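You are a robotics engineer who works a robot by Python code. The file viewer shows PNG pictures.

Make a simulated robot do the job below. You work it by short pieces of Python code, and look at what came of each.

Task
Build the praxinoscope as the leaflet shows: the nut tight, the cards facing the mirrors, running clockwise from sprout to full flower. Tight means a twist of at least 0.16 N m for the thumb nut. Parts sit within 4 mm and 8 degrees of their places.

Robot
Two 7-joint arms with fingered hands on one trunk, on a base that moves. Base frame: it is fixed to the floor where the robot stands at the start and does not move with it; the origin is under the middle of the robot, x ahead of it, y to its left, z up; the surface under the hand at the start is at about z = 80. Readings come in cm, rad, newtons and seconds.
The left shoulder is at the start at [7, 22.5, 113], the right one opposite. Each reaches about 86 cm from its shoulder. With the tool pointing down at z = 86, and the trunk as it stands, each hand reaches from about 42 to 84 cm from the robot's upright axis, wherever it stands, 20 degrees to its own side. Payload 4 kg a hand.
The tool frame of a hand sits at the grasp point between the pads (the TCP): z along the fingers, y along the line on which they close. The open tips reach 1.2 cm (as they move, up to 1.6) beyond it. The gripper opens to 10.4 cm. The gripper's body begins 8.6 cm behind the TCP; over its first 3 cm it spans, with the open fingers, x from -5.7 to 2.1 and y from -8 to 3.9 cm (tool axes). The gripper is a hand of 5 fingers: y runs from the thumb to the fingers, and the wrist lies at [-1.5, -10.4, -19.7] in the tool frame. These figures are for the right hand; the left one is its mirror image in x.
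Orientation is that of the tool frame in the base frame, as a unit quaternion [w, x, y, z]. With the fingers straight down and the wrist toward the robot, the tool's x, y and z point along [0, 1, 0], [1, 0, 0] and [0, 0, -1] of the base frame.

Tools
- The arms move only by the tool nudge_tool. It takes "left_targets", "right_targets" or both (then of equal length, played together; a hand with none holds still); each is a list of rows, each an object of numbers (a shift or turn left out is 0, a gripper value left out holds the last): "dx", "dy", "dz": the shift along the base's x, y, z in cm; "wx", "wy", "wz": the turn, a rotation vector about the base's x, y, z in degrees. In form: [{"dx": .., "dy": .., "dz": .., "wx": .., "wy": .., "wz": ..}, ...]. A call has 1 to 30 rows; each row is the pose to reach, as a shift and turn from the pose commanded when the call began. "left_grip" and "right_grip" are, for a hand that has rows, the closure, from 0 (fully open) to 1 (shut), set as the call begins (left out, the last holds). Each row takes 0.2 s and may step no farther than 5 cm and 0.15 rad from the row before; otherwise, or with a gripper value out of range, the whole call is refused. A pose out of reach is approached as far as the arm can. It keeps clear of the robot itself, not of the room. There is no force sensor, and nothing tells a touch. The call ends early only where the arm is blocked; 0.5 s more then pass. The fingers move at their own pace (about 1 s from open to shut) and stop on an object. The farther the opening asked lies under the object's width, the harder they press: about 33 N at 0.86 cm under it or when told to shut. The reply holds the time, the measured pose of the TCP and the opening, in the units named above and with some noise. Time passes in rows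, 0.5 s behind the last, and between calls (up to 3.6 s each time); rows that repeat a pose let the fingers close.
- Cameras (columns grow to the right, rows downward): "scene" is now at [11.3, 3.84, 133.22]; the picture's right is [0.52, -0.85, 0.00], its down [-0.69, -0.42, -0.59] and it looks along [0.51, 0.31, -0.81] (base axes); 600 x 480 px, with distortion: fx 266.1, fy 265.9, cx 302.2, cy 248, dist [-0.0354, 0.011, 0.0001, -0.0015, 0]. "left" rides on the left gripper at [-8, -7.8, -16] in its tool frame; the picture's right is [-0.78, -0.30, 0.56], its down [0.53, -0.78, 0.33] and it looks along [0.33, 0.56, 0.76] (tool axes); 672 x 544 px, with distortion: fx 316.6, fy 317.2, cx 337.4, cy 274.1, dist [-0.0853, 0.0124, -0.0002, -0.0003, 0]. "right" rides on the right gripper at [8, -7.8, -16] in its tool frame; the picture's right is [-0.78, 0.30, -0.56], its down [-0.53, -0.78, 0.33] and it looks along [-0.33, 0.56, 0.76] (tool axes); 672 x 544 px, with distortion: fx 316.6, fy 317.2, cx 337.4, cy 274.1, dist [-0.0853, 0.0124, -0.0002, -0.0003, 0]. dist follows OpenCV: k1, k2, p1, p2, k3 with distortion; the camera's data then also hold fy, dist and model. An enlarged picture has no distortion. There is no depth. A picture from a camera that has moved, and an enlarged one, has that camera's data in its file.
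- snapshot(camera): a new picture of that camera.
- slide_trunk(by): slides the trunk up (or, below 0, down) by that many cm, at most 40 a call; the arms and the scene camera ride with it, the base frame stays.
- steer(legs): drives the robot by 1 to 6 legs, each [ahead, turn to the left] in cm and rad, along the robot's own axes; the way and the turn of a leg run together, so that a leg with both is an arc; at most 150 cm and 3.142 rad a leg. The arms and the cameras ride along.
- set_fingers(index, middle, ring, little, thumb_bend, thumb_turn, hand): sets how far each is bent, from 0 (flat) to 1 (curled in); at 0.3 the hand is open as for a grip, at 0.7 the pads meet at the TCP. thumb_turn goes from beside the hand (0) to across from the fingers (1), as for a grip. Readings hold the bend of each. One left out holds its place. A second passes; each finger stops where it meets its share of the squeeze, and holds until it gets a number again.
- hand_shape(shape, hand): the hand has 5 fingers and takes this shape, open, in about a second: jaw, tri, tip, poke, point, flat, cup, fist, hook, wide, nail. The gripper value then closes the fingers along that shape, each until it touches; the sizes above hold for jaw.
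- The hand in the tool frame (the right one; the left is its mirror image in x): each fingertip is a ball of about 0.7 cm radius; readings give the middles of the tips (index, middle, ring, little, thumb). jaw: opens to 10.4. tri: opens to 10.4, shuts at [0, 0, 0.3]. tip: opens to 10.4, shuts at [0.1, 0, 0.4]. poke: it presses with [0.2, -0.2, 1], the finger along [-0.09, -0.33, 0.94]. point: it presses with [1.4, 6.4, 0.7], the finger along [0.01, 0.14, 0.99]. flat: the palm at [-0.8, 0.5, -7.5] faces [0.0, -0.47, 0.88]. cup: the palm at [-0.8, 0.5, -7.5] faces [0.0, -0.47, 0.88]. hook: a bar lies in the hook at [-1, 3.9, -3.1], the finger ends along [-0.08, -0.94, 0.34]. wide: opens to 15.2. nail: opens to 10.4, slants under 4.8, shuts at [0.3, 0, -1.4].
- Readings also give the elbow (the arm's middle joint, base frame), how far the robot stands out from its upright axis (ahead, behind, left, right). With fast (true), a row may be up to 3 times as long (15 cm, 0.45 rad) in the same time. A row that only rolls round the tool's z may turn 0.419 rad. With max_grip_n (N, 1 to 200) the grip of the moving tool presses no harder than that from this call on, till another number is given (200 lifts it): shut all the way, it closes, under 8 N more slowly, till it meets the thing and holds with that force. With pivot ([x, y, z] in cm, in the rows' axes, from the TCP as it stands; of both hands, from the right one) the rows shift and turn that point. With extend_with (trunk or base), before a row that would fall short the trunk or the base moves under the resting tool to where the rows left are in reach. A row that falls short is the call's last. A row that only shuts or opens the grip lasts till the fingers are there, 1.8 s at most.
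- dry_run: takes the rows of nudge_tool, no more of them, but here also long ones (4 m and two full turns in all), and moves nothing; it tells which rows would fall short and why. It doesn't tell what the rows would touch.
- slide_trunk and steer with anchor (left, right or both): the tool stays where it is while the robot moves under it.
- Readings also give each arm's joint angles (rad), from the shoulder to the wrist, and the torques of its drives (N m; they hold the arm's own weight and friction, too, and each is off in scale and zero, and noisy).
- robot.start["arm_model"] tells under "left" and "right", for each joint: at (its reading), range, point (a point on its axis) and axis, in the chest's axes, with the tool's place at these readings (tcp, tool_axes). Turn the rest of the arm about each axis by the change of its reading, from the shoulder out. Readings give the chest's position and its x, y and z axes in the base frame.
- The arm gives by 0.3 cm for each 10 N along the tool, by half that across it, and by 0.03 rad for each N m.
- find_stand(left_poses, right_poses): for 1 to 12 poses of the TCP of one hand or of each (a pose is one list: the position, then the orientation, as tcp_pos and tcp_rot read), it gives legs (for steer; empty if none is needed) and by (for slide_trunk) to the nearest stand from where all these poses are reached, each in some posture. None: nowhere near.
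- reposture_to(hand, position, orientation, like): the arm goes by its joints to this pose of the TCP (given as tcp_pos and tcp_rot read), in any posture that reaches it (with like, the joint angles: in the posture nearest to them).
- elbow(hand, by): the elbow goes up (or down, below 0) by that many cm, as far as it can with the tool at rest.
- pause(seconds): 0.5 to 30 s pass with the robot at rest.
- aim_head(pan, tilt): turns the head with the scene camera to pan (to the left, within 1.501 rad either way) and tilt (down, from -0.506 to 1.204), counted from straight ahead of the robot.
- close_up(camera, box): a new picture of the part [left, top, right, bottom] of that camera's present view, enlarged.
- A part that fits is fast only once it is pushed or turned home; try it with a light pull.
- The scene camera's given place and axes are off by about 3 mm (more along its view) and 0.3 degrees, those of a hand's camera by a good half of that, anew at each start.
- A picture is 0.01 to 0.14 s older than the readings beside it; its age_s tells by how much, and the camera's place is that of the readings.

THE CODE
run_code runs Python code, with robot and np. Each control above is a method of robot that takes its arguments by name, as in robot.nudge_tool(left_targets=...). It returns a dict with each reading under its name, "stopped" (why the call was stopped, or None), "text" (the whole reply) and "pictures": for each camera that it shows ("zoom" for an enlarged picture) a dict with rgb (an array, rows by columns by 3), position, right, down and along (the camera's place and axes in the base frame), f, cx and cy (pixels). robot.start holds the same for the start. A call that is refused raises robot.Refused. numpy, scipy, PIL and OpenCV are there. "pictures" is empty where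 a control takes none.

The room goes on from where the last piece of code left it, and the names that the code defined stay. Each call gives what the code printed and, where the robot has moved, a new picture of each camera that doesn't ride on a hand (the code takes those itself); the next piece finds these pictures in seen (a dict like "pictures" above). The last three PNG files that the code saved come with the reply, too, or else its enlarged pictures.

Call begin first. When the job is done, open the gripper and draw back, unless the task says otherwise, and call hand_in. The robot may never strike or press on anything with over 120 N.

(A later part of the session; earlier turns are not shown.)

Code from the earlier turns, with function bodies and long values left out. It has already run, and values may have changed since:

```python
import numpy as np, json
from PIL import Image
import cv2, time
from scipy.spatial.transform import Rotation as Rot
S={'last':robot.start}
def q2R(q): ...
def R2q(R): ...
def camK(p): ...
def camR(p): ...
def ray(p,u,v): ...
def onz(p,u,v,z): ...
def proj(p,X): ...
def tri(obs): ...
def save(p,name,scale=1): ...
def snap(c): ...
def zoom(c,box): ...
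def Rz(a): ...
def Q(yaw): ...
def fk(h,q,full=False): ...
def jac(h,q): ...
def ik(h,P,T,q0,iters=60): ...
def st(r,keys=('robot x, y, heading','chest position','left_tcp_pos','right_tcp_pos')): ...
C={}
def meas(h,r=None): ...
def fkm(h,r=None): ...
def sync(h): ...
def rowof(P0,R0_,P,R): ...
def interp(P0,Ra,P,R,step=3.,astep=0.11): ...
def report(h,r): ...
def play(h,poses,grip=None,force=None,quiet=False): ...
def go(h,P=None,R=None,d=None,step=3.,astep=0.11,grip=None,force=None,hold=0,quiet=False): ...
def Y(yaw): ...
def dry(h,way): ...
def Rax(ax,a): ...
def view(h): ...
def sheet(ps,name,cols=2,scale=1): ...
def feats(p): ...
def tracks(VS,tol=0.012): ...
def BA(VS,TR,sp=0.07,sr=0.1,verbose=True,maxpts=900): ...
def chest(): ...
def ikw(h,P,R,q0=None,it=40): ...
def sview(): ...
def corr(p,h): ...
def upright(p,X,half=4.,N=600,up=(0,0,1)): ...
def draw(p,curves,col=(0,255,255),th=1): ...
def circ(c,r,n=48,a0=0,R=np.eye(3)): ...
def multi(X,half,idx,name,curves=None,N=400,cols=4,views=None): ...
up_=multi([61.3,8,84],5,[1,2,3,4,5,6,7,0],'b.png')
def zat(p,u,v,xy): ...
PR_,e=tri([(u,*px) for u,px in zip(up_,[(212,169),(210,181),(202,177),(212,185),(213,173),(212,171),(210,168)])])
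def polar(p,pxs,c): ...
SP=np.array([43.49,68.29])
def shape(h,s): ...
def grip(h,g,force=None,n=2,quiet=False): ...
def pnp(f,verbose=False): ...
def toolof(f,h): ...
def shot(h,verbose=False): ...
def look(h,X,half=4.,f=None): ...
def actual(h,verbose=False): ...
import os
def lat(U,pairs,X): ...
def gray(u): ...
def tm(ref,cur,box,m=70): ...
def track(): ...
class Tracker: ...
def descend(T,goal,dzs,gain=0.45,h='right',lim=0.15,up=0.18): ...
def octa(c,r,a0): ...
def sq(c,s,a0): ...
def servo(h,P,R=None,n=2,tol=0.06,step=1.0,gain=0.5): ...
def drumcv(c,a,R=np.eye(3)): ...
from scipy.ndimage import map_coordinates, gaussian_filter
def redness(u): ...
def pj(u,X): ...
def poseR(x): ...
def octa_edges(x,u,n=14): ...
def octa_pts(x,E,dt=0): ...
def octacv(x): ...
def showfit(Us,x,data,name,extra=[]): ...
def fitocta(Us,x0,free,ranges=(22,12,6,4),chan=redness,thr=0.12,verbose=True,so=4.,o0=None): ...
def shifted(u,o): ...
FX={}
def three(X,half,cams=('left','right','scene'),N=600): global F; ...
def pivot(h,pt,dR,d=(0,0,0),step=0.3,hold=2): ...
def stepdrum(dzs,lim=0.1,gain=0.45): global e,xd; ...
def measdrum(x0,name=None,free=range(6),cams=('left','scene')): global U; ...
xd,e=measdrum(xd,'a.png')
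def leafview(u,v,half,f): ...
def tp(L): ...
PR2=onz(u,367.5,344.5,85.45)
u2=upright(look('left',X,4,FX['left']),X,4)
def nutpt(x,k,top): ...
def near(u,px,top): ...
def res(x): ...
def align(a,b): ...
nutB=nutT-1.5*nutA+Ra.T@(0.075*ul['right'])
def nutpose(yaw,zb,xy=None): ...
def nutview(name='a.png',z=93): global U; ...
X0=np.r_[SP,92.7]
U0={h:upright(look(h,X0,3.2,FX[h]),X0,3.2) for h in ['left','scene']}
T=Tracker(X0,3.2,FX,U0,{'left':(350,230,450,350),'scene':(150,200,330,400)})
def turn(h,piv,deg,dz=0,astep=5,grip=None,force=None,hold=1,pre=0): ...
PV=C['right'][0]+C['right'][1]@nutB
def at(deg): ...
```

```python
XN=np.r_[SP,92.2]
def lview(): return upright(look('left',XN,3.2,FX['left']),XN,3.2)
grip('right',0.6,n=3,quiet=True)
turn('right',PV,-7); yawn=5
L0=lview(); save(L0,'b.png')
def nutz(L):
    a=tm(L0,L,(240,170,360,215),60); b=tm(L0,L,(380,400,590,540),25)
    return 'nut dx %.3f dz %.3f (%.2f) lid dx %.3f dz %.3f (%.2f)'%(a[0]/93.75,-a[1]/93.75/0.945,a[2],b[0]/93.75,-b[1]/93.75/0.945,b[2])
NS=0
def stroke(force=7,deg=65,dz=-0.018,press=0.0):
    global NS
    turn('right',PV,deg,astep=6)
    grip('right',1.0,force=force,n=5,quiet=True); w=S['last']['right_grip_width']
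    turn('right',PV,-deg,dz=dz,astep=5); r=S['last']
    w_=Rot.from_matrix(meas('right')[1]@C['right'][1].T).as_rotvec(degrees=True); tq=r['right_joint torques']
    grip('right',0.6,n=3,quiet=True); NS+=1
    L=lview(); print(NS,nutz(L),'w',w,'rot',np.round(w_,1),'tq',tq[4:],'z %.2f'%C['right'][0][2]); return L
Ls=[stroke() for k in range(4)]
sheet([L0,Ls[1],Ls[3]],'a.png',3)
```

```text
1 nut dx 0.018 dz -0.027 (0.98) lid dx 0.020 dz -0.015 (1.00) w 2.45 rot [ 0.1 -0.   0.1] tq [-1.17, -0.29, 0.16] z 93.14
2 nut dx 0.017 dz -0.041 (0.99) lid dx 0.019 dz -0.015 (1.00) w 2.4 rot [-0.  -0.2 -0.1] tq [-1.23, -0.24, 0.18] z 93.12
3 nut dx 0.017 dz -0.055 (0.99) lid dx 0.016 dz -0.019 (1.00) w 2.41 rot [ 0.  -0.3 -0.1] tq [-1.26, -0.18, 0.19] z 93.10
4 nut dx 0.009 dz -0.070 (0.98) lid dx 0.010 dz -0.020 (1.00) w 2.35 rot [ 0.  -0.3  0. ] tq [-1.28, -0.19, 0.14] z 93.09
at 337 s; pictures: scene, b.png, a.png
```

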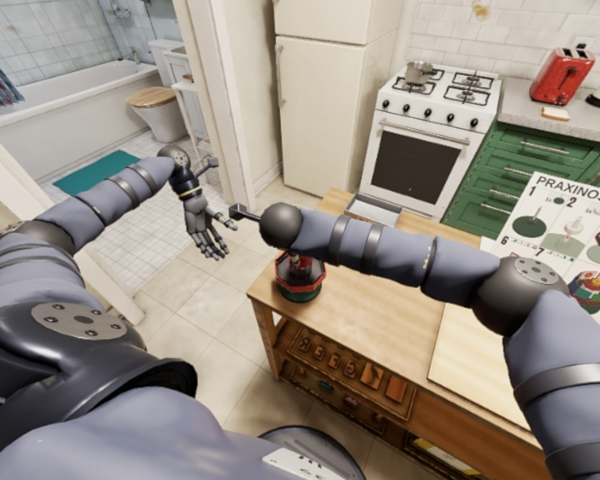

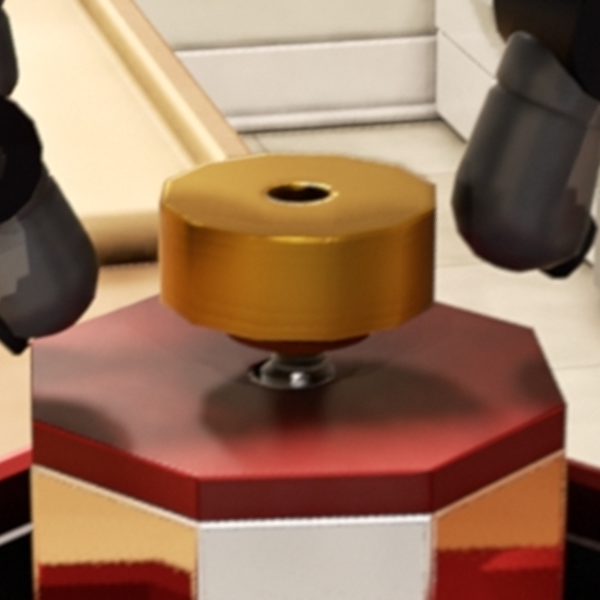

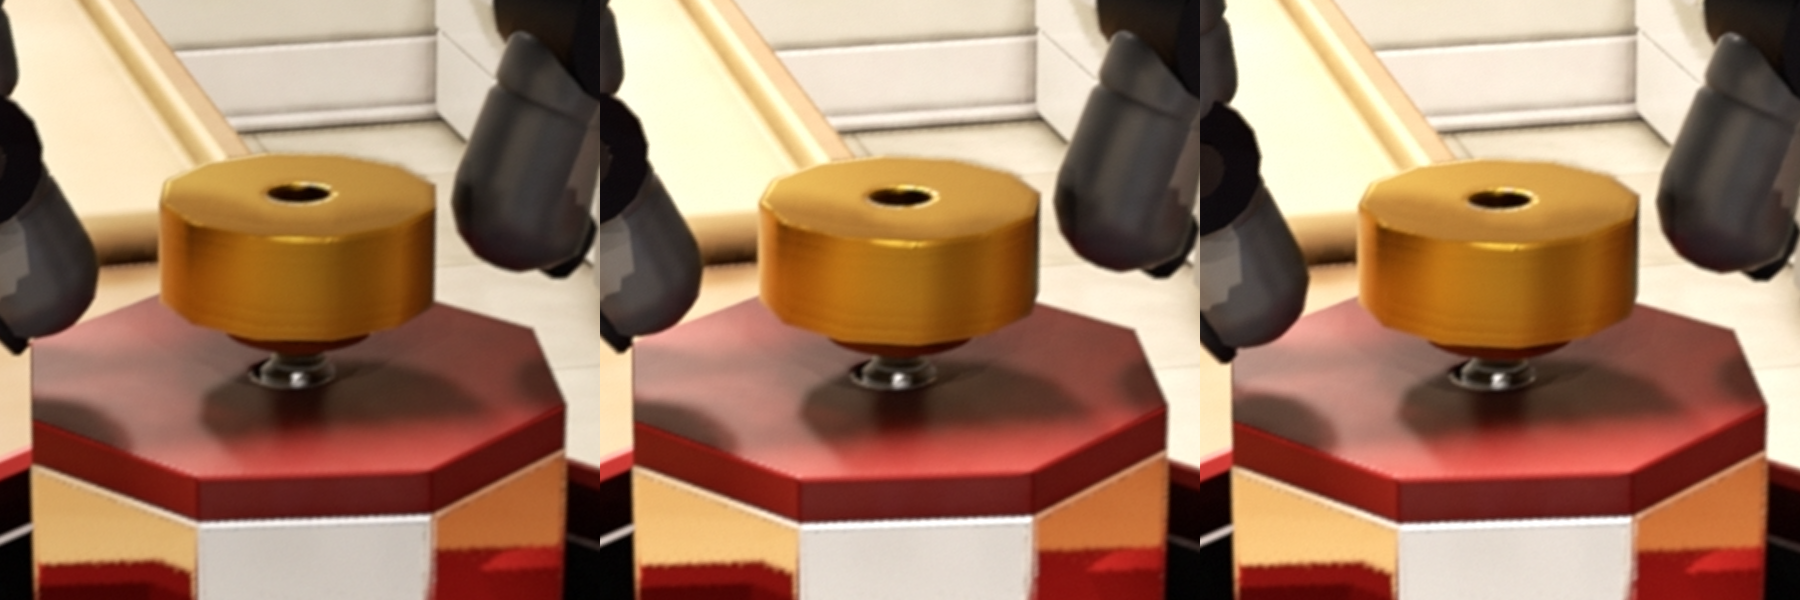

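```python
def nutm(L):
    a=tm(L0,L,(250,172,350,212),70); b=tm(L0,L,(380,400,590,540),25); c=tm(L0,L,(150,440,260,540),25)
    return -(a[1]-b[1])/93.75/0.945,b[0]/93.75,c[0]/93.75,a[2],min(b[2],c[2])
HIST=[]
def run(n,force=9):
    global Ls
    for k in range(n):
        L=stroke(force=force,dz=-0.016); m=nutm(L); HIST.append(m); Ls=[L]
        if len(HIST)>1 and (HIST[-2][0]-m[0]<0.004 or abs(m[2]-HIST[-2][2])>0.06 or m[4]<0.9): print('check',np.round(m,3)); break
    print(np.round([h[0] for h in HIST],3))
    sheet([L0,L],'a.png',2)
run(12)
```

```text
5 nut dx 0.008 dz -0.085 (0.98) lid dx 0.010 dz -0.016 (1.00) w 1.89 rot [ 0.2 -0.1  0.1] tq [-0.47, 1.35, -0.19] z 93.07
6 nut dx 0.006 dz -0.103 (0.98) lid dx 0.005 dz -0.019 (1.00) w 2.1 rot [-0.  -0.2  0. ] tq [-0.56, 0.72, -0.07] z 93.05
7 nut dx 0.004 dz -0.120 (0.99) lid dx 0.003 dz -0.018 (1.00) w 1.92 rot [ 0.  -0.3 -0.2] tq [-1.04, 0.4, -0.03] z 93.04
8 nut dx 0.005 dz -0.138 (0.99) lid dx 0.007 dz -0.015 (1.00) w 2.22 rot [ 0.  -0.3  0. ] tq [-0.64, 1.05, -0.11] z 93.02
9 nut dx 0.000 dz -0.157 (1.00) lid dx 0.001 dz -0.019 (1.00) w 2.01 rot [-0.2  0.3 -0.2] tq [-1.1, 0.37, 0.04] z 93.01
10 nut dx -0.002 dz -0.169 (0.98) lid dx 0.000 dz -0.016 (1.00) w 2.16 rot [-0.  -0.  -0.1] tq [-0.69, 0.17, -0.05] z 92.99
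11 nut dx -0.004 dz -0.181 (0.99) lid dx -0.003 dz -0.014 (1.00) w 2.38 rot [-0.1  0.3  0.1] tq [-0.8, 0.65, -0.08] z 92.97
12 nut dx -0.009 dz -0.196 (0.98) lid dx -0.006 dz -0.014 (1.00) w 2.26 rot [0.2 0.1 0. ] tq [-0.89, 0.67, -0.02] z 92.96
13 nut dx -0.009 dz -0.217 (0.99) lid dx -0.007 dz -0.015 (1.00) w 2.04 rot [ 0.   0.1 -0.1] tq [-0.98, 0.59, 0.02] z 92.94
14 nut dx -0.005 dz -0.234 (0.98) lid dx -0.006 dz -0.015 (1.00) w 2.07 rot [ 0.  -0.1  0. ] tq [-0.6, 0.4, -0.07] z 92.93
15 nut dx -0.011 dz -0.247 (0.99) lid dx -0.012 dz -0.010 (1.00) w 2.03 rot [ 0.  -0.3 -0.2] tq [-0.48, 1.37, -0.14] z 92.91
16 nut dx -0.014 dz -0.269 (0.98) lid dx -0.012 dz -0.013 (1.00) w 1.83 rot [ 0.1 -0.  -0.3] tq [-0.28, 0.91, -0.19] z 92.89
[-0.069 -0.084 -0.102 -0.123 -0.138 -0.153 -0.168 -0.182 -0.202 -0.219 -0.237 -0.255]
at 454 s; pictures: scene, a.png
```

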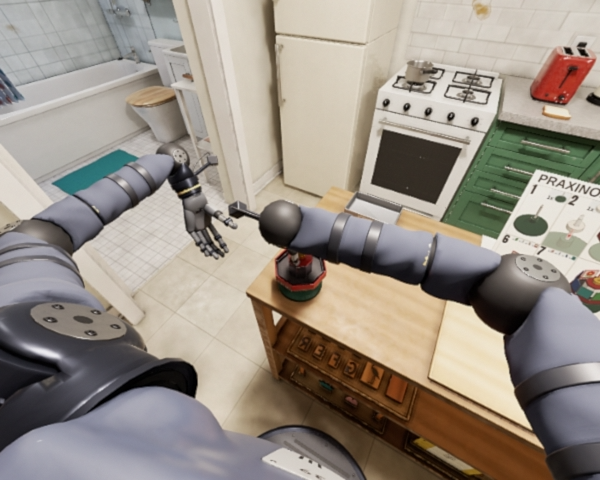

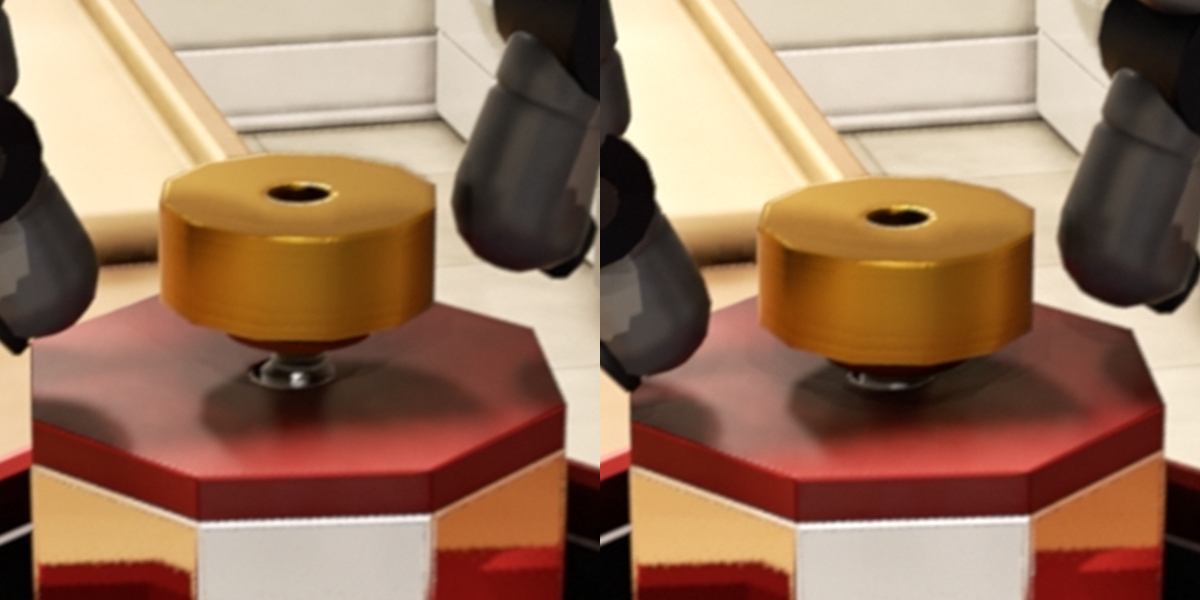

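```python
run(14,force=8)
```

```text
17 nut dx -0.015 dz -0.278 (0.97) lid dx -0.018 dz -0.011 (1.00) w 2.34 rot [ 0.1 -0.  -0.3] tq [-1.17, 0.2, -0.03] z 92.88
18 nut dx -0.020 dz -0.290 (0.99) lid dx -0.019 dz -0.011 (1.00) w 2.3 rot [ 0.2  0.1 -0.1] tq [-0.93, -0.22, 0.03] z 92.86
19 nut dx -0.019 dz -0.312 (0.96) lid dx -0.020 dz -0.012 (1.00) w 2.43 rot [ 0.3  0.1 -0.1] tq [-0.36, 1.24, -0.22] z 92.85
20 nut dx -0.021 dz -0.328 (0.98) lid dx -0.023 dz -0.010 (1.00) w 2.05 rot [-0.  -0.  -0.2] tq [-0.76, 0.59, -0.02] z 92.83
21 nut dx -0.020 dz -0.346 (0.97) lid dx -0.023 dz -0.011 (1.00) w 2.33 rot [0.2 0.2 0.1] tq [-0.65, 0.19, -0.06] z 92.81
22 nut dx -0.027 dz -0.356 (0.99) lid dx -0.028 dz -0.012 (1.00) w 2.37 rot [ 0.  -0.3  0. ] tq [-1.12, 0.09, 0.13] z 92.80
23 nut dx -0.028 dz -0.371 (0.98) lid dx -0.029 dz -0.012 (1.00) w 2.32 rot [-0.  -0.2  0.1] tq [-0.61, 0.2, -0.1] z 92.78
24 nut dx -0.028 dz -0.390 (0.98) lid dx -0.029 dz -0.013 (1.00) w 2.38 rot [ 0.2 -0.3  0.3] tq [-0.95, 1.23, -0.13] z 92.77
25 nut dx -0.031 dz -0.404 (0.96) lid dx -0.032 dz -0.012 (1.00) w 1.93 rot [ 0.1 -0.2  0. ] tq [-0.26, 0.91, -0.07] z 92.75
26 nut dx 0.640 dz -0.425 (0.69) lid dx 0.107 dz -0.118 (0.26) w 2.22 rot [-0.1  0.1  0.1] tq [-1.02, -1.02, 0.36] z 92.73
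check [-0.311  0.107  0.267  0.949  0.255]
[-0.069 -0.084 -0.102 -0.123 -0.138 -0.153 -0.168 -0.182 -0.202 -0.219 -0.237 -0.255 -0.267 -0.28  -0.3   -0.318 -0.334 -0.344 -0.359 -0.377 -0.393
 -0.311]
at 552 s; pictures: scene, a.png
```

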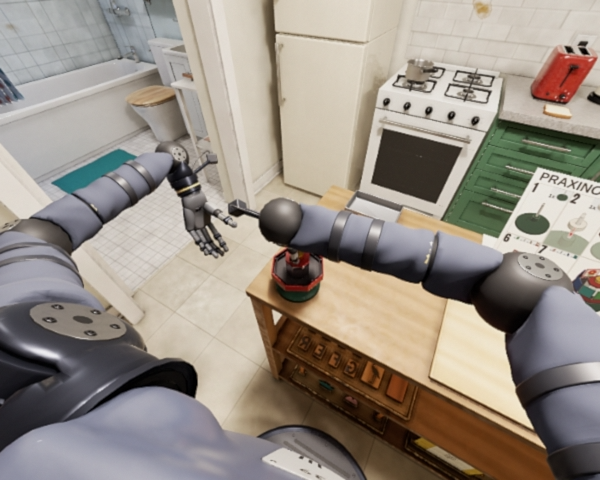

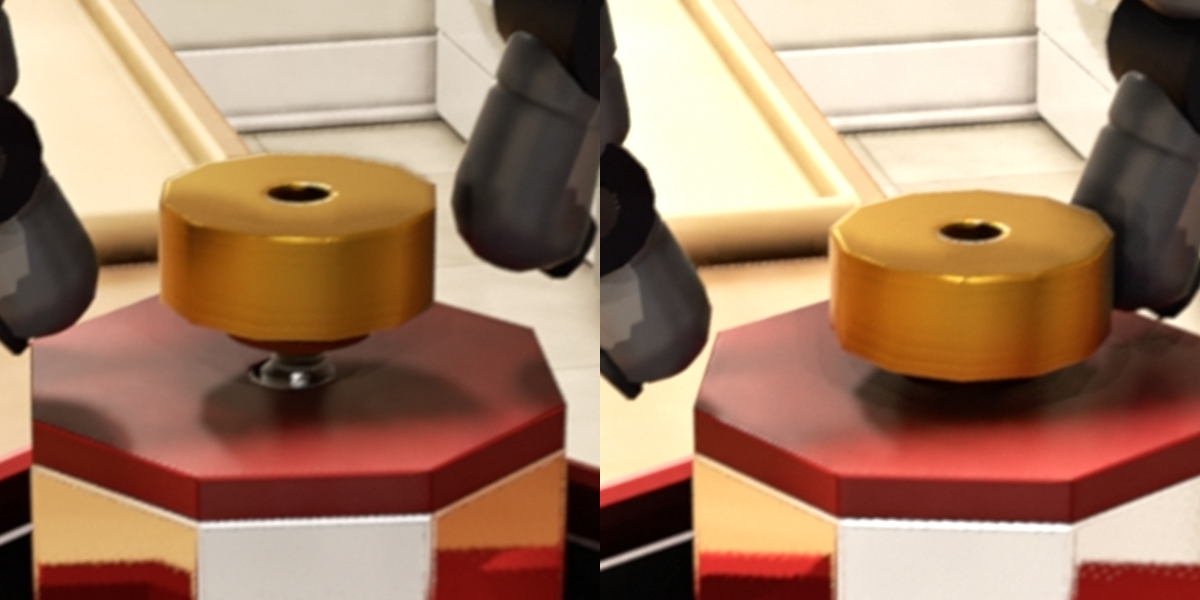

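```python
grip('right',0.5,n=3,quiet=True)
go('right',d=[0,0,7],step=1,quiet=True)
go('right',[46,58,100],30,hold=2)
X=np.r_[SP,88];U=three(X,9,N=640);sheet(U,'a.png',3)
X=np.r_[SP,92.3];U2=three(X,3,N=640);sheet(U2,'b.png',3)
```

```text
right cmd [ 46.  58. 100.] meas-cmd [-0.58 -0.25  0.09] rot [-0.1  0.1 -0.2] w 5.06 q [ 1.55  0.12 -1.53  1.74 -2.17  1.34 -1.97]
at 556 s; pictures: scene, a.png, b.png
```

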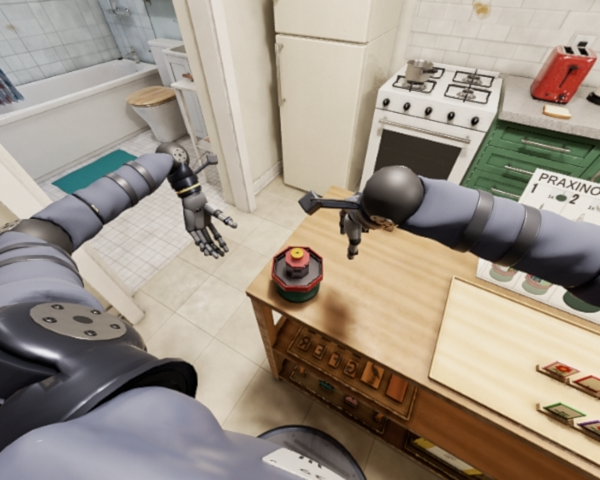

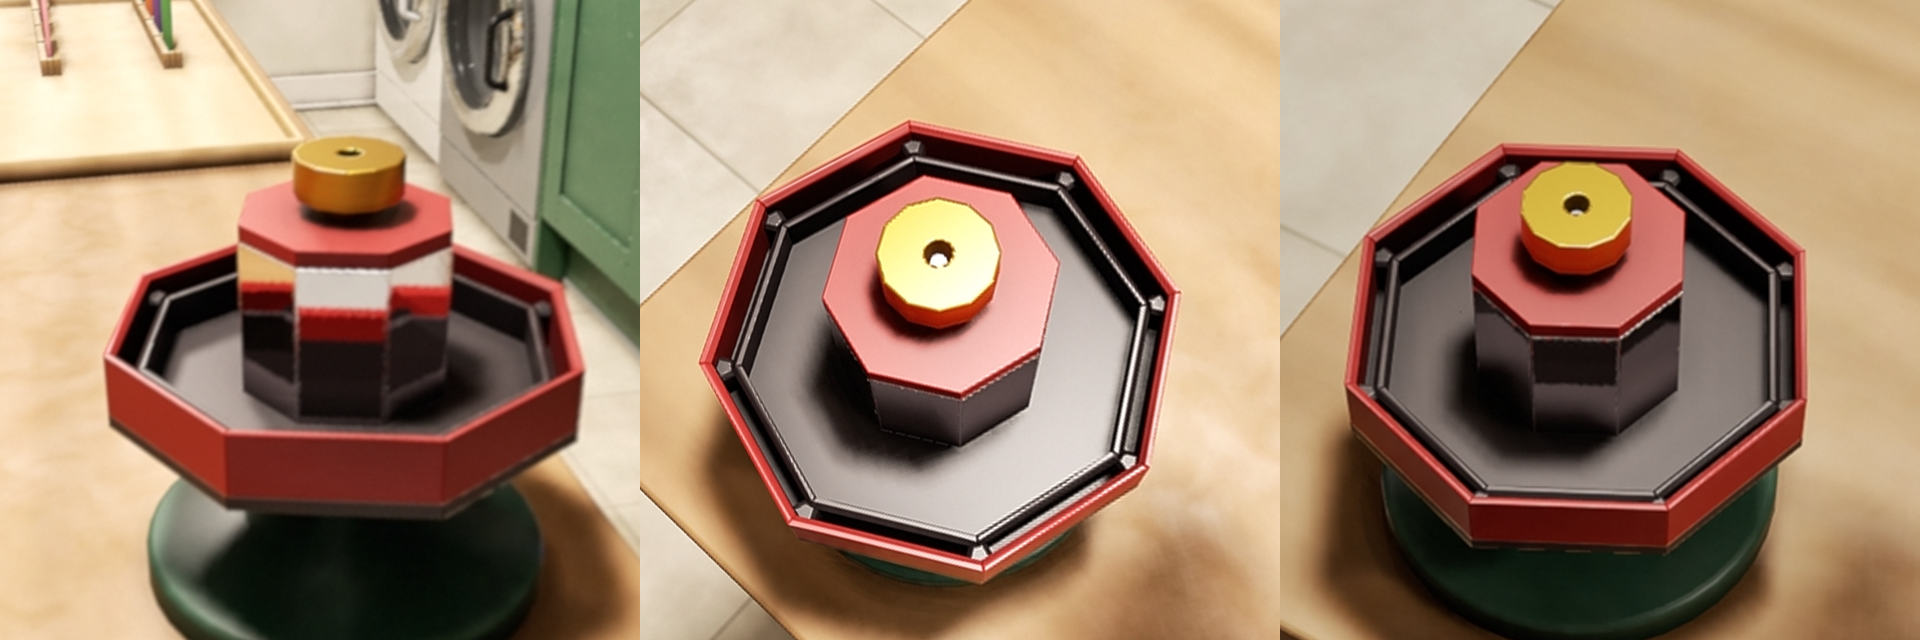

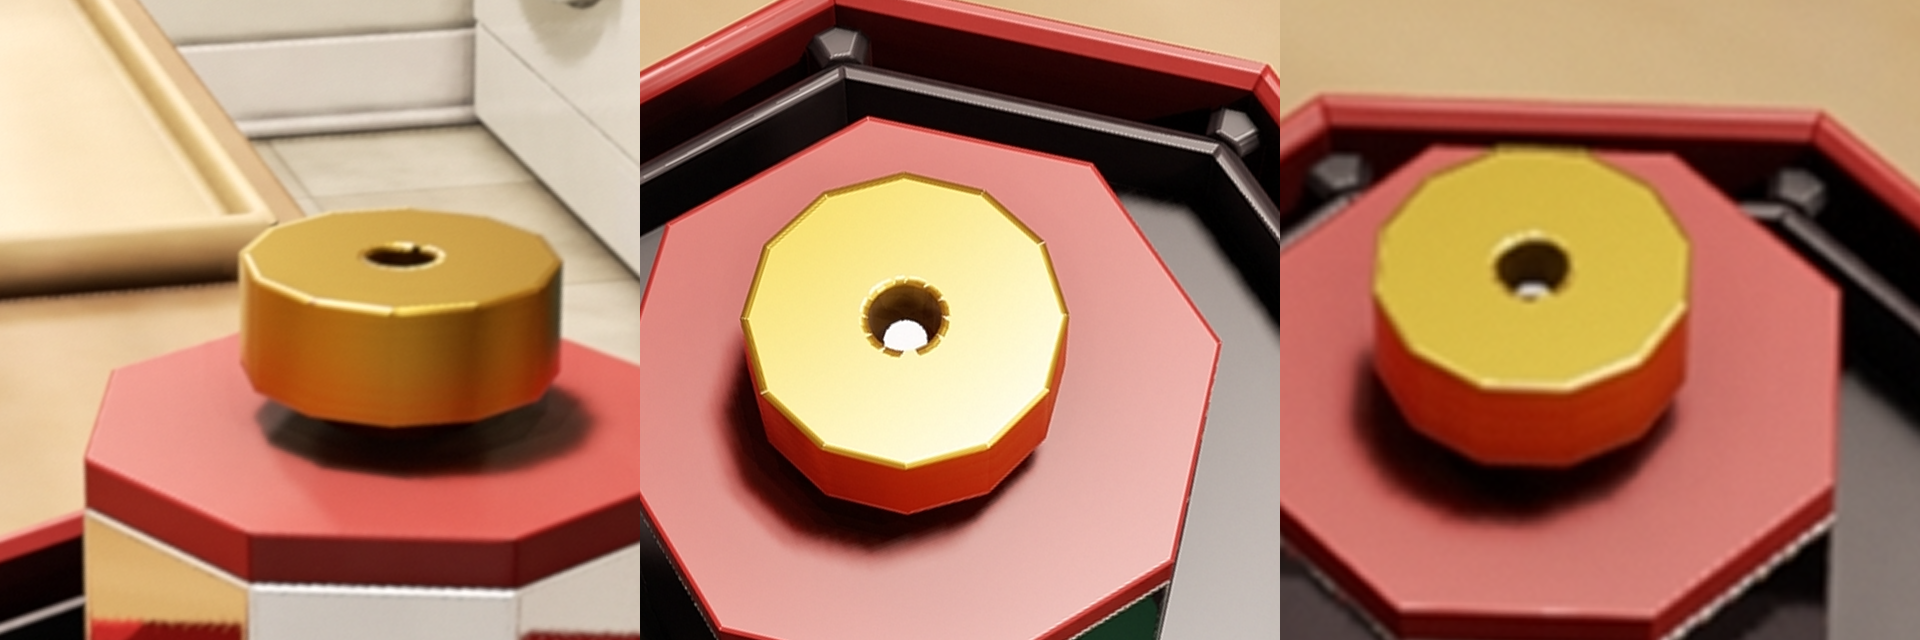

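```python
NT,e=tri([(U2[0],402,255),(U2[1],265.5,317),(U2[2],253,266)]);print(NT,e)
NT,e=tri([(U2[0],402,255),(U2[1],265.5,317)]);print(NT,e)
SP0=SP.copy(); SP=NT[:2].copy()
xd[:2]=SP; xd[2]=86.16; xd[3:5]=0; xd[5]=31
xd,e=measdrum(xd,'a.png');print(np.round(xd,2))
def ortho(p,c,half,N=700,yaw=0):
    """top-down map of plane z=c[2]; picture up = +x turned by yaw"""
    u,v=np.meshgrid(np.arange(N),np.arange(N)); L=np.stack([-(v-N/2),-(u-N/2),0*u],-1)*(2*half/N)
    Xw=np.array(c)+L@Rz(yaw).T; uv=proj(p,Xw.reshape(-1,3)).reshape(N,N,2).astype(np.float32)
    return cv2.remap(np.asarray(p['rgb']).astype(np.uint8),uv[...,0],uv[...,1],cv2.INTER_CUBIC)
def hp(im,s=12,g=14):
    a=im.astype(float).mean(2); a=gaussian_filter(a,1.5); return np.repeat(np.clip(128+g*(a-gaussian_filter(a,s)),0,255)[...,None],3,2).astype(np.uint8)
zr=look('right',np.r_[SP,91.2],3.3,F['right']); zr2=look('right',np.r_[SP,87],7,F['right'])
o1=ortho(zr,np.r_[SP,91.25],3.2,600); o2=ortho(up_[4],PR_,3.2,600); o3=ortho(zr2,np.r_[SP,86.2],7,600)
sheet([hp(o1),hp(o2),hp(o3)],'b.png',3)
```

```text
[42.929 68.632 93.103] [0.15910714301410217, 0.194943842986396, 0.23048001140396798]
[42.848 68.492 92.98 ] [0.0938688514846937, 0.09386885148469049]
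offset [-0.013  0.087] res [0. 0.]
[42.84 68.58 86.46 -0.3   0.46 27.77  6.78  1.79 -0.03]
Traceback (most recent call last):
  File "code82", line 14, in <module>
    zr=look('right',np.r_[SP,91.2],3.3,F['right']); zr2=look('right',np.r_[SP,87],7,F['right'])
                                       ~^^^^^^^^^
KeyError: 'right'
at 556 s; pictures: a.png
```

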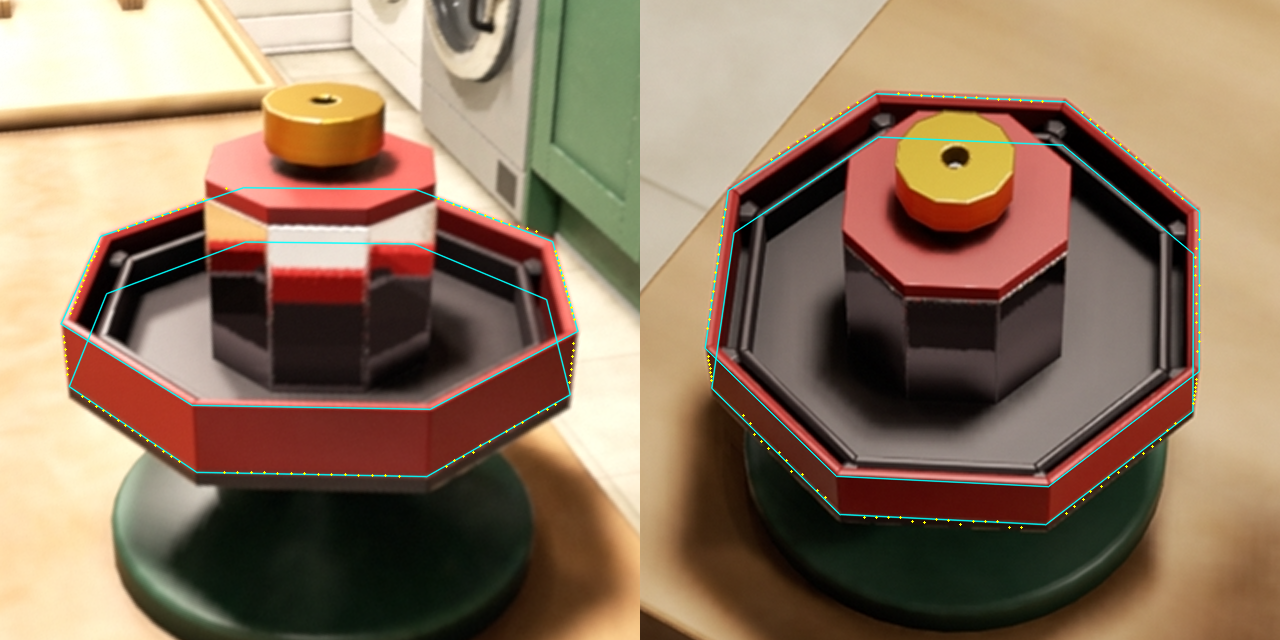

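```python
SP=np.array([42.85,68.53])
fr=shot('right')
zr=look('right',np.r_[SP,91.2],3.3,fr); zr2=look('right',np.r_[SP,87],7,fr)
o1=ortho(zr,np.r_[SP,91.25],3.2,600); o2=ortho(u2,PR2,3.2,600) ; o3=ortho(zr2,np.r_[SP,86.2],7,600)
fl=sorted([x for x in os.listdir('pics') if x.endswith('zoom.png')],key=lambda s:int(s.split('_')[0]))
def load(n):
    j=json.load(open('pics/'+n.replace('.png','.json'))); j={k:(np.array(v) if isinstance(v,list) else v) for k,v in j.items()}; j['rgb']=np.array(Image.open('pics/'+n).convert('RGB')); return j
print(json.load(open('pics/'+fl[-1].replace('.png','.json'))))
sheet([o1,o3,hp(o1),hp(o3)],'b.png',2)
```

```text
{'position': [34.8, 60.8, 115.98], 'right': [0.6444, -0.5234, 0.5575], 'down': [-0.4069, -0.852, -0.3296], 'along': [0.6474, -0.0144, -0.762], 'f': 680.3, 'cx': 743.7, 'cy': 276.8, 'age_s': 0.034}
at 556 s; pictures: b.png
```

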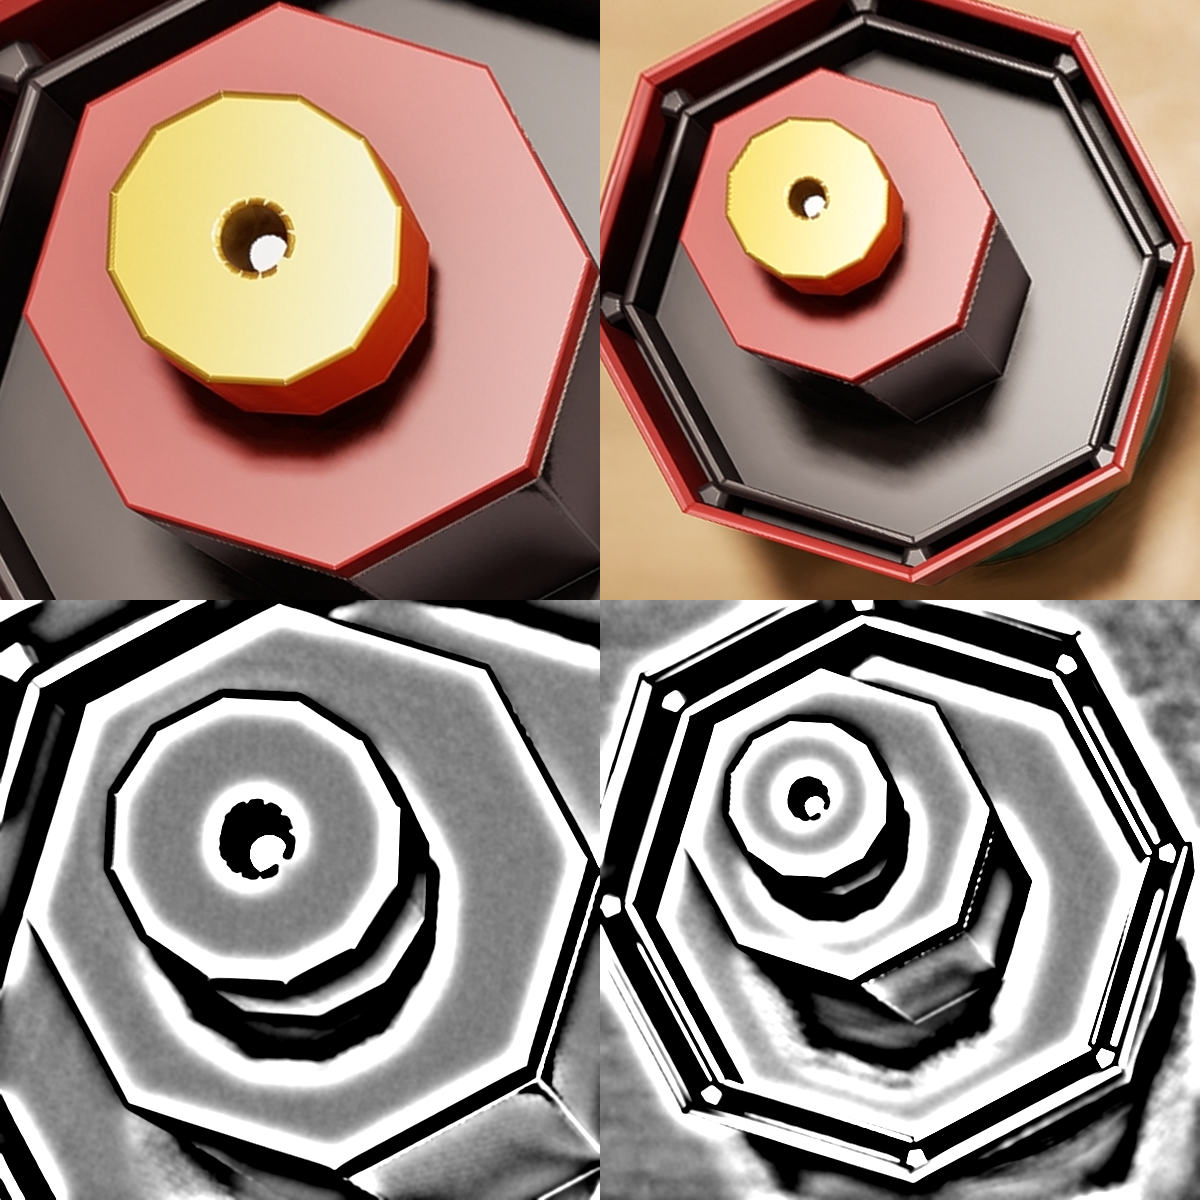

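```python
def wr(h='right',n=6):
    ts=[]
    for k in range(n):
        r=robot.pause(seconds=0.5); S['last']=r; ts.append(r[h+'_joint torques'])
    t=np.mean(ts,0); q=r[h+'_joint angles']; P,T_,pts,axs=fk(h,q,True)
    M=T_.T@np.linalg.solve(axs[4:],t[4:])
    return dict(t=t,sd=np.std(ts,0),q=np.array(q),M=M,J=np.vstack([np.cross(axs,P-pts).T/100,axs.T]),T=T_)
rw=np.array([1.5,10.4,19.7]);rw/=np.linalg.norm(rw)
def poseat(yaw,z,off=(0,0.2)): return np.r_[SP,z]+Y(yaw)@[off[0],off[1],0]
grip('right',0.56,quiet=True)
go('right',poseat(58,97),58,step=2,hold=3,quiet=True)
Pa,Ra,f=servo('right',poseat(58,94.5),58,n=1,step=0.6)
Pa,Ra,f=servo('right',poseat(58,93.0),58,n=2,step=0.4)
X=np.r_[SP,92.5];U=three(X,3.5,N=640);sheet(U,'a.png',3)
PV=C['right'][0]-Y(58)@[0,0.2,0]
BL=[]
for k in range(6):
    turn('right',PV,-6,astep=3); w=wr(); BL.append(w); print(np.round(w['t'],2),np.round(w['sd'][4:],2),np.round(w['M'],3),'tw %.3f'%(w['M']@rw/rw[2]))
turn('right',PV,36)
```

```text
servo right at [42.97 68.81 94.67] err [-0.01 -0.11 -0.17] [0.1 0.1 0.4] cmd-act [ 0.16 -0.03  0.2 ] meas [43.03 68.8  94.86] w 4.56
servo right at [43.07 68.66 93.02] err [-0.12  0.03 -0.02] [0.1 0.2 0.3] cmd-act [-0.03 -0.    0.15] meas [42.97 68.63 93.14] w 4.56
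[15.6  -0.59  7.82  0.68 -0.12 -0.4  -0.03] [0.03 0.02 0.03] [-0.369  0.143 -0.148] tw -0.100
[15.49 -0.68  7.64  0.66 -0.2  -0.34 -0.02] [0.04 0.02 0.04] [-0.371  0.109 -0.111] tw -0.082
[15.42 -0.7   7.78  0.77 -0.26 -0.24 -0.05] [0.03 0.03 0.03] [-0.352  0.038 -0.091] tw -0.098
[15.29 -0.82  7.57  0.7  -0.31 -0.16 -0.06] [0.02 0.02 0.04] [-0.346 -0.01  -0.07 ] tw -0.101
[14.97 -0.82  7.55  0.7  -0.36 -0.12 -0.04] [0.02 0.03 0.03] [-0.381 -0.016 -0.038] tw -0.075
[14.7  -1.16  7.33  0.72 -0.38 -0.03 -0.03] [0.02 0.03 0.01] [-0.378 -0.055 -0.   ] tw -0.058
at 587 s; pictures: scene, a.png
```

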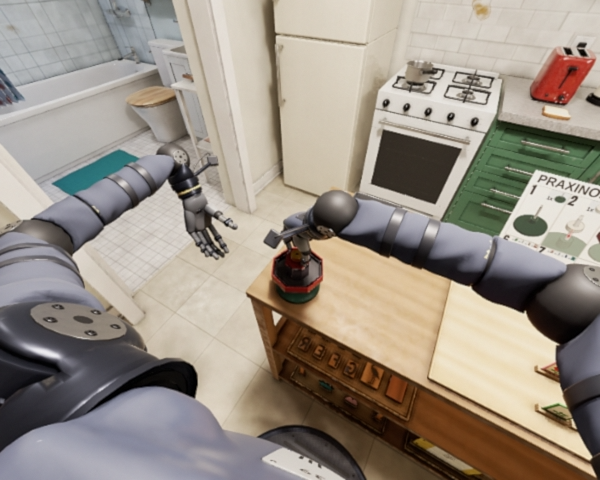

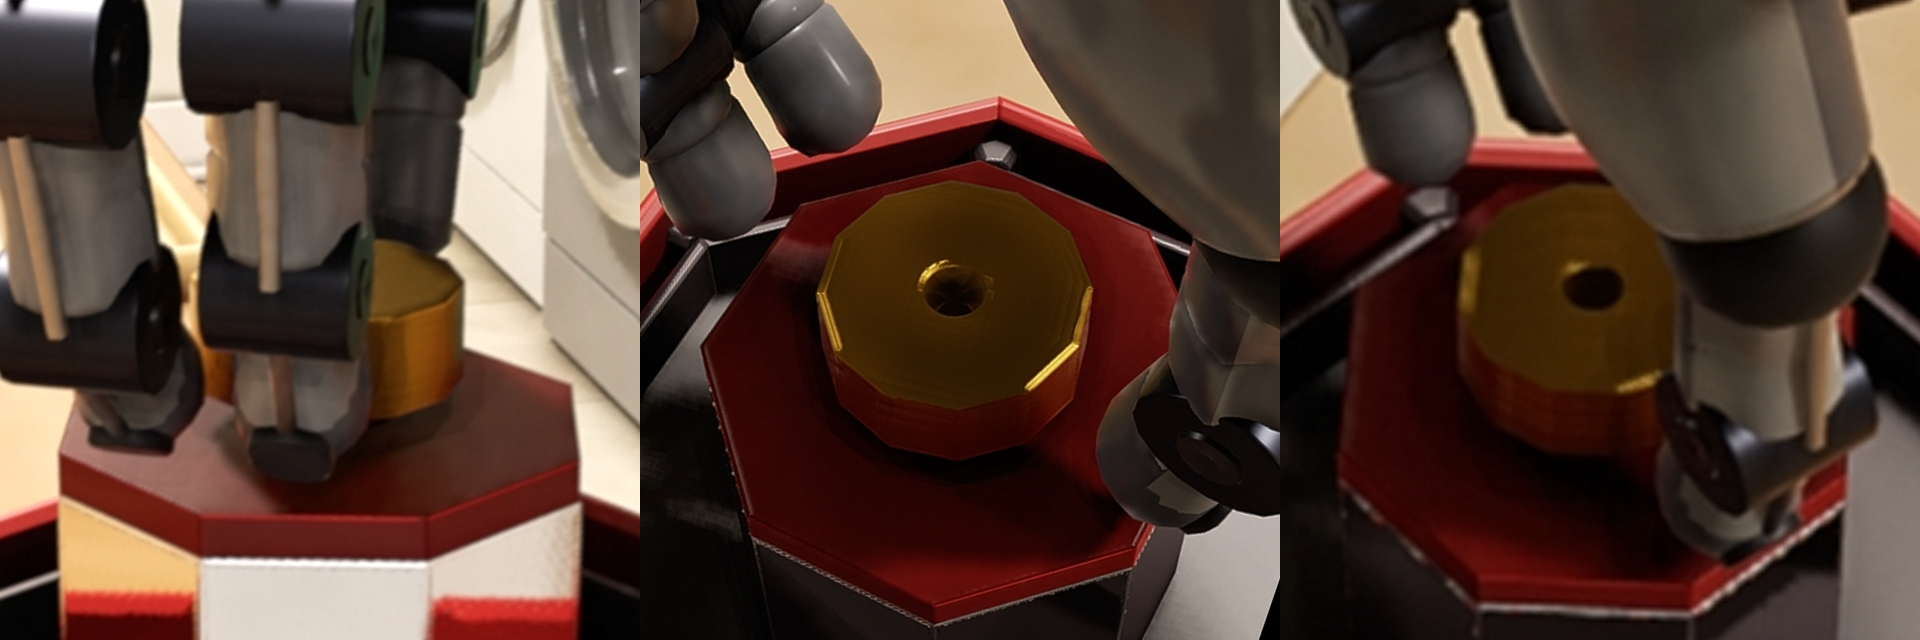

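```python
W58=wr()
def base_t(yaw):
    ys=[58]+[58-6*(k+1) for k in range(6)]; ts=np.array([W58['t']]+[b['t'] for b in BL])
    return np.array([np.polyval(np.polyfit(ys,ts[:,j],2),yaw) for j in range(7)])
XL=np.r_[SP,89.5]
def lidv(): return upright(look('left',XL,4,FX['left']),XL,4)
LD0=lidv()
def state(yaw,n=5):
    w=wr(n=n); dt=w['t']-base_t(yaw); sg=np.array([.35,.35,.2,.2,.03,.03,.02])
    A=np.vstack([w['J'].T/sg[:,None],np.diag([0,0,0,1/.08,1/.08,0])]); x=np.linalg.lstsq(A,np.r_[dt/sg,np.zeros(6)],rcond=None)[0]
    P,T_,pts,axs=fk('right',w['q'],True); M=T_.T@np.linalg.solve(axs[4:],dt[4:])
    L=lidv(); a=tm(LD0,L,(150,250,240,330),40); b=tm(LD0,L,(470,200,560,300),40)
    print('yaw %.0f F'%yaw,np.round(x[:3],1),'cw twist %.3f / %.3f'%(-x[5],M@rw/rw[2]),'lid edge %.1f,%.1f side %.1f,%.1f'%(a[0],a[1],b[0],b[1]),'w',S['last']['right_grip_width'],np.round(np.array(S['last']['right_fingertips'])[[0,1,4]].ravel(),2))
    return x,L
state(58)
grip('right',1.0,force=9,n=8,quiet=True); state(58)
go('right',d=[0,0,-0.15],hold=1,quiet=True)
grip('right',1.0,force=18,n=6,quiet=True); state(58)
go('right',d=[0,0,-0.25],step=0.1,hold=1,quiet=True); x,L=state(58)
X=np.r_[SP,92.5];U=three(X,3.5,('left','right'),N=600);sheet(U+[L],'a.png',3)
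```

```text
yaw 58 F [ 0.  -0.1  0.3] cw twist -0.021 / -0.019 lid edge 0.0,-0.0 side -0.0,-0.0 w 4.56 [ 0.92  2.99  0.36 -0.83  2.98  0.39 -0.09 -3.06  0.28]
yaw 58 F [0.6 1.5 0.7] cw twist -0.033 / -0.021 lid edge 0.2,1.9 side 0.2,1.5 w 2.03 [ 0.8   1.87  0.42 -0.92  1.58  0.3  -0.03 -1.77  0.31]
yaw 58 F [-0.4  2.  -2.3] cw twist -0.057 / -0.051 lid edge 0.3,3.6 side 0.2,2.9 w 2.11 [ 0.91  1.8   0.38 -0.94  1.52  0.3  -0.03 -1.77  0.31]
yaw 58 F [-0.4  2.5 -4.2] cw twist -0.040 / -0.026 lid edge -1.0,5.2 side -0.1,4.2 w 2.12 [ 0.81  1.88  0.31 -0.94  1.52  0.3  -0.03 -1.77  0.31]
at 606 s; pictures: scene, a.png
```

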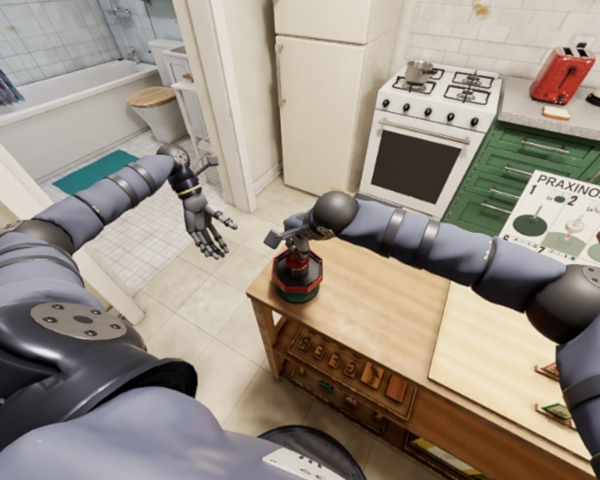

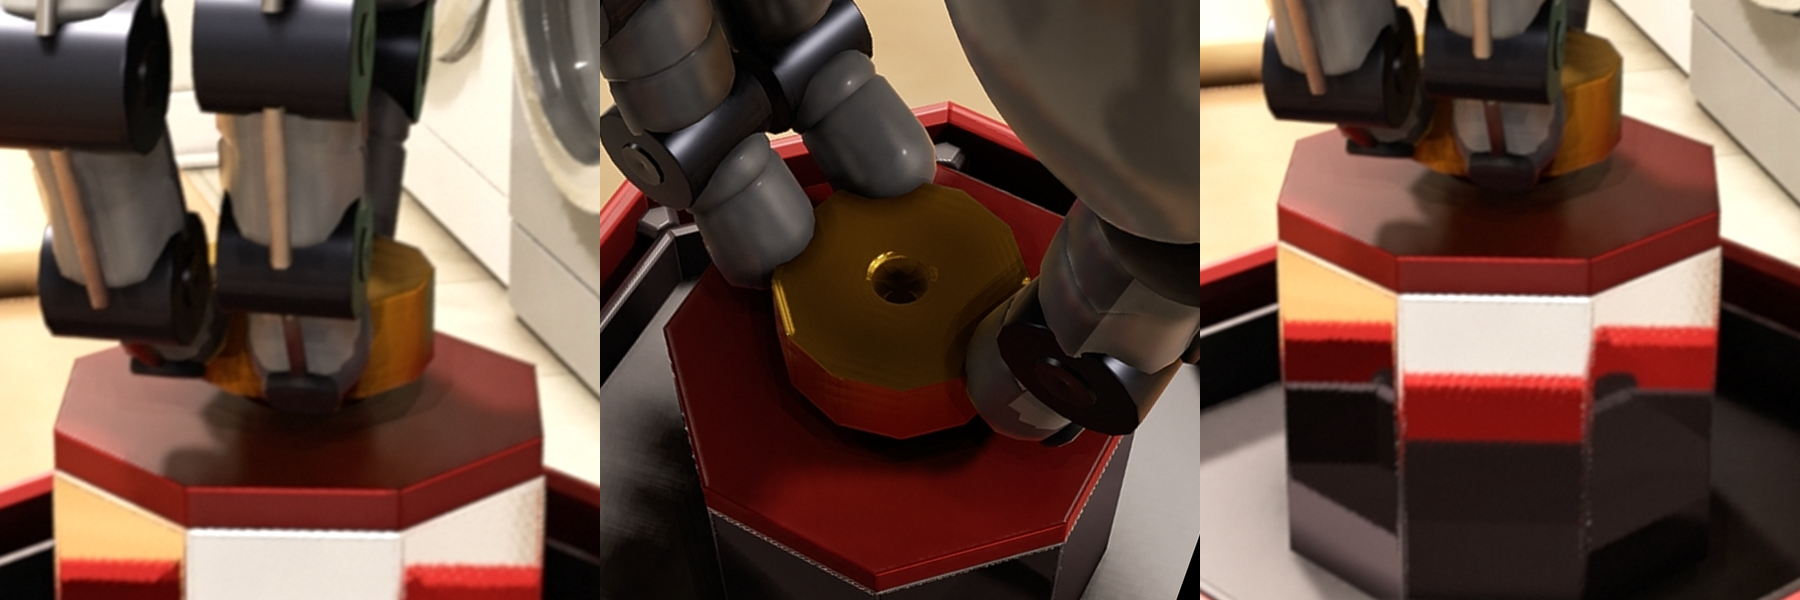

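```python
go('right',d=[0,-0.08,-0.35],step=0.1,hold=1,quiet=True); PV=PV+[0,-0.08,0]; x,L=state(58)
yw=58
for k in range(5):
    turn('right',PV,-3,astep=1.5); yw-=3; x,L=state(yw)
    if -x[5]>0.28 or np.hypot(*x[:2])>6: break
X=np.r_[SP,92.5];U=three(X,3.5,('left','right'),N=600);sheet(U+[L],'a.png',3)
```

```text
yaw 58 F [  0.7   3.6 -10.6] cw twist -0.027 / -0.028 lid edge -4.8,10.9 side -3.6,8.6 w 2.14 [ 0.81  1.88  0.31 -0.94  1.52  0.3  -0.03 -1.77  0.31]
yaw 55 F [ -0.5   2.1 -11.1] cw twist 0.056 / 0.054 lid edge -4.4,9.1 side -3.1,7.2 w 2.03 [ 0.81  1.88  0.31 -0.76  1.46  0.31  0.04 -1.78  0.23]
yaw 52 F [  0.2   2.2 -11. ] cw twist 0.127 / 0.121 lid edge -5.0,9.3 side -3.3,7.5 w 2.08 [ 0.85  1.77  0.32 -0.93  1.52  0.37 -0.05 -1.76  0.19]
yaw 49 F [  0.9   3.7 -10.2] cw twist 0.196 / 0.174 lid edge -3.9,10.6 side -3.0,8.3 w 2.06 [ 0.85  1.77  0.32 -0.93  1.52  0.37 -0.05 -1.76  0.19]
yaw 46 F [ 1.   4.2 -9.8] cw twist 0.189 / 0.175 lid edge -3.6,10.9 side -2.0,8.8 w 2.02 [ 0.92  1.68  0.25 -0.95  1.4   0.19  0.1  -1.83  0.33]
yaw 43 F [ 1.1  4.8 -9.8] cw twist 0.222 / 0.190 lid edge -4.1,11.7 side -2.6,9.4 w 2.08 [ 0.92  1.68  0.25 -0.95  1.4   0.19  0.02 -1.98  0.38]
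at 626 s; pictures: scene, a.png
```

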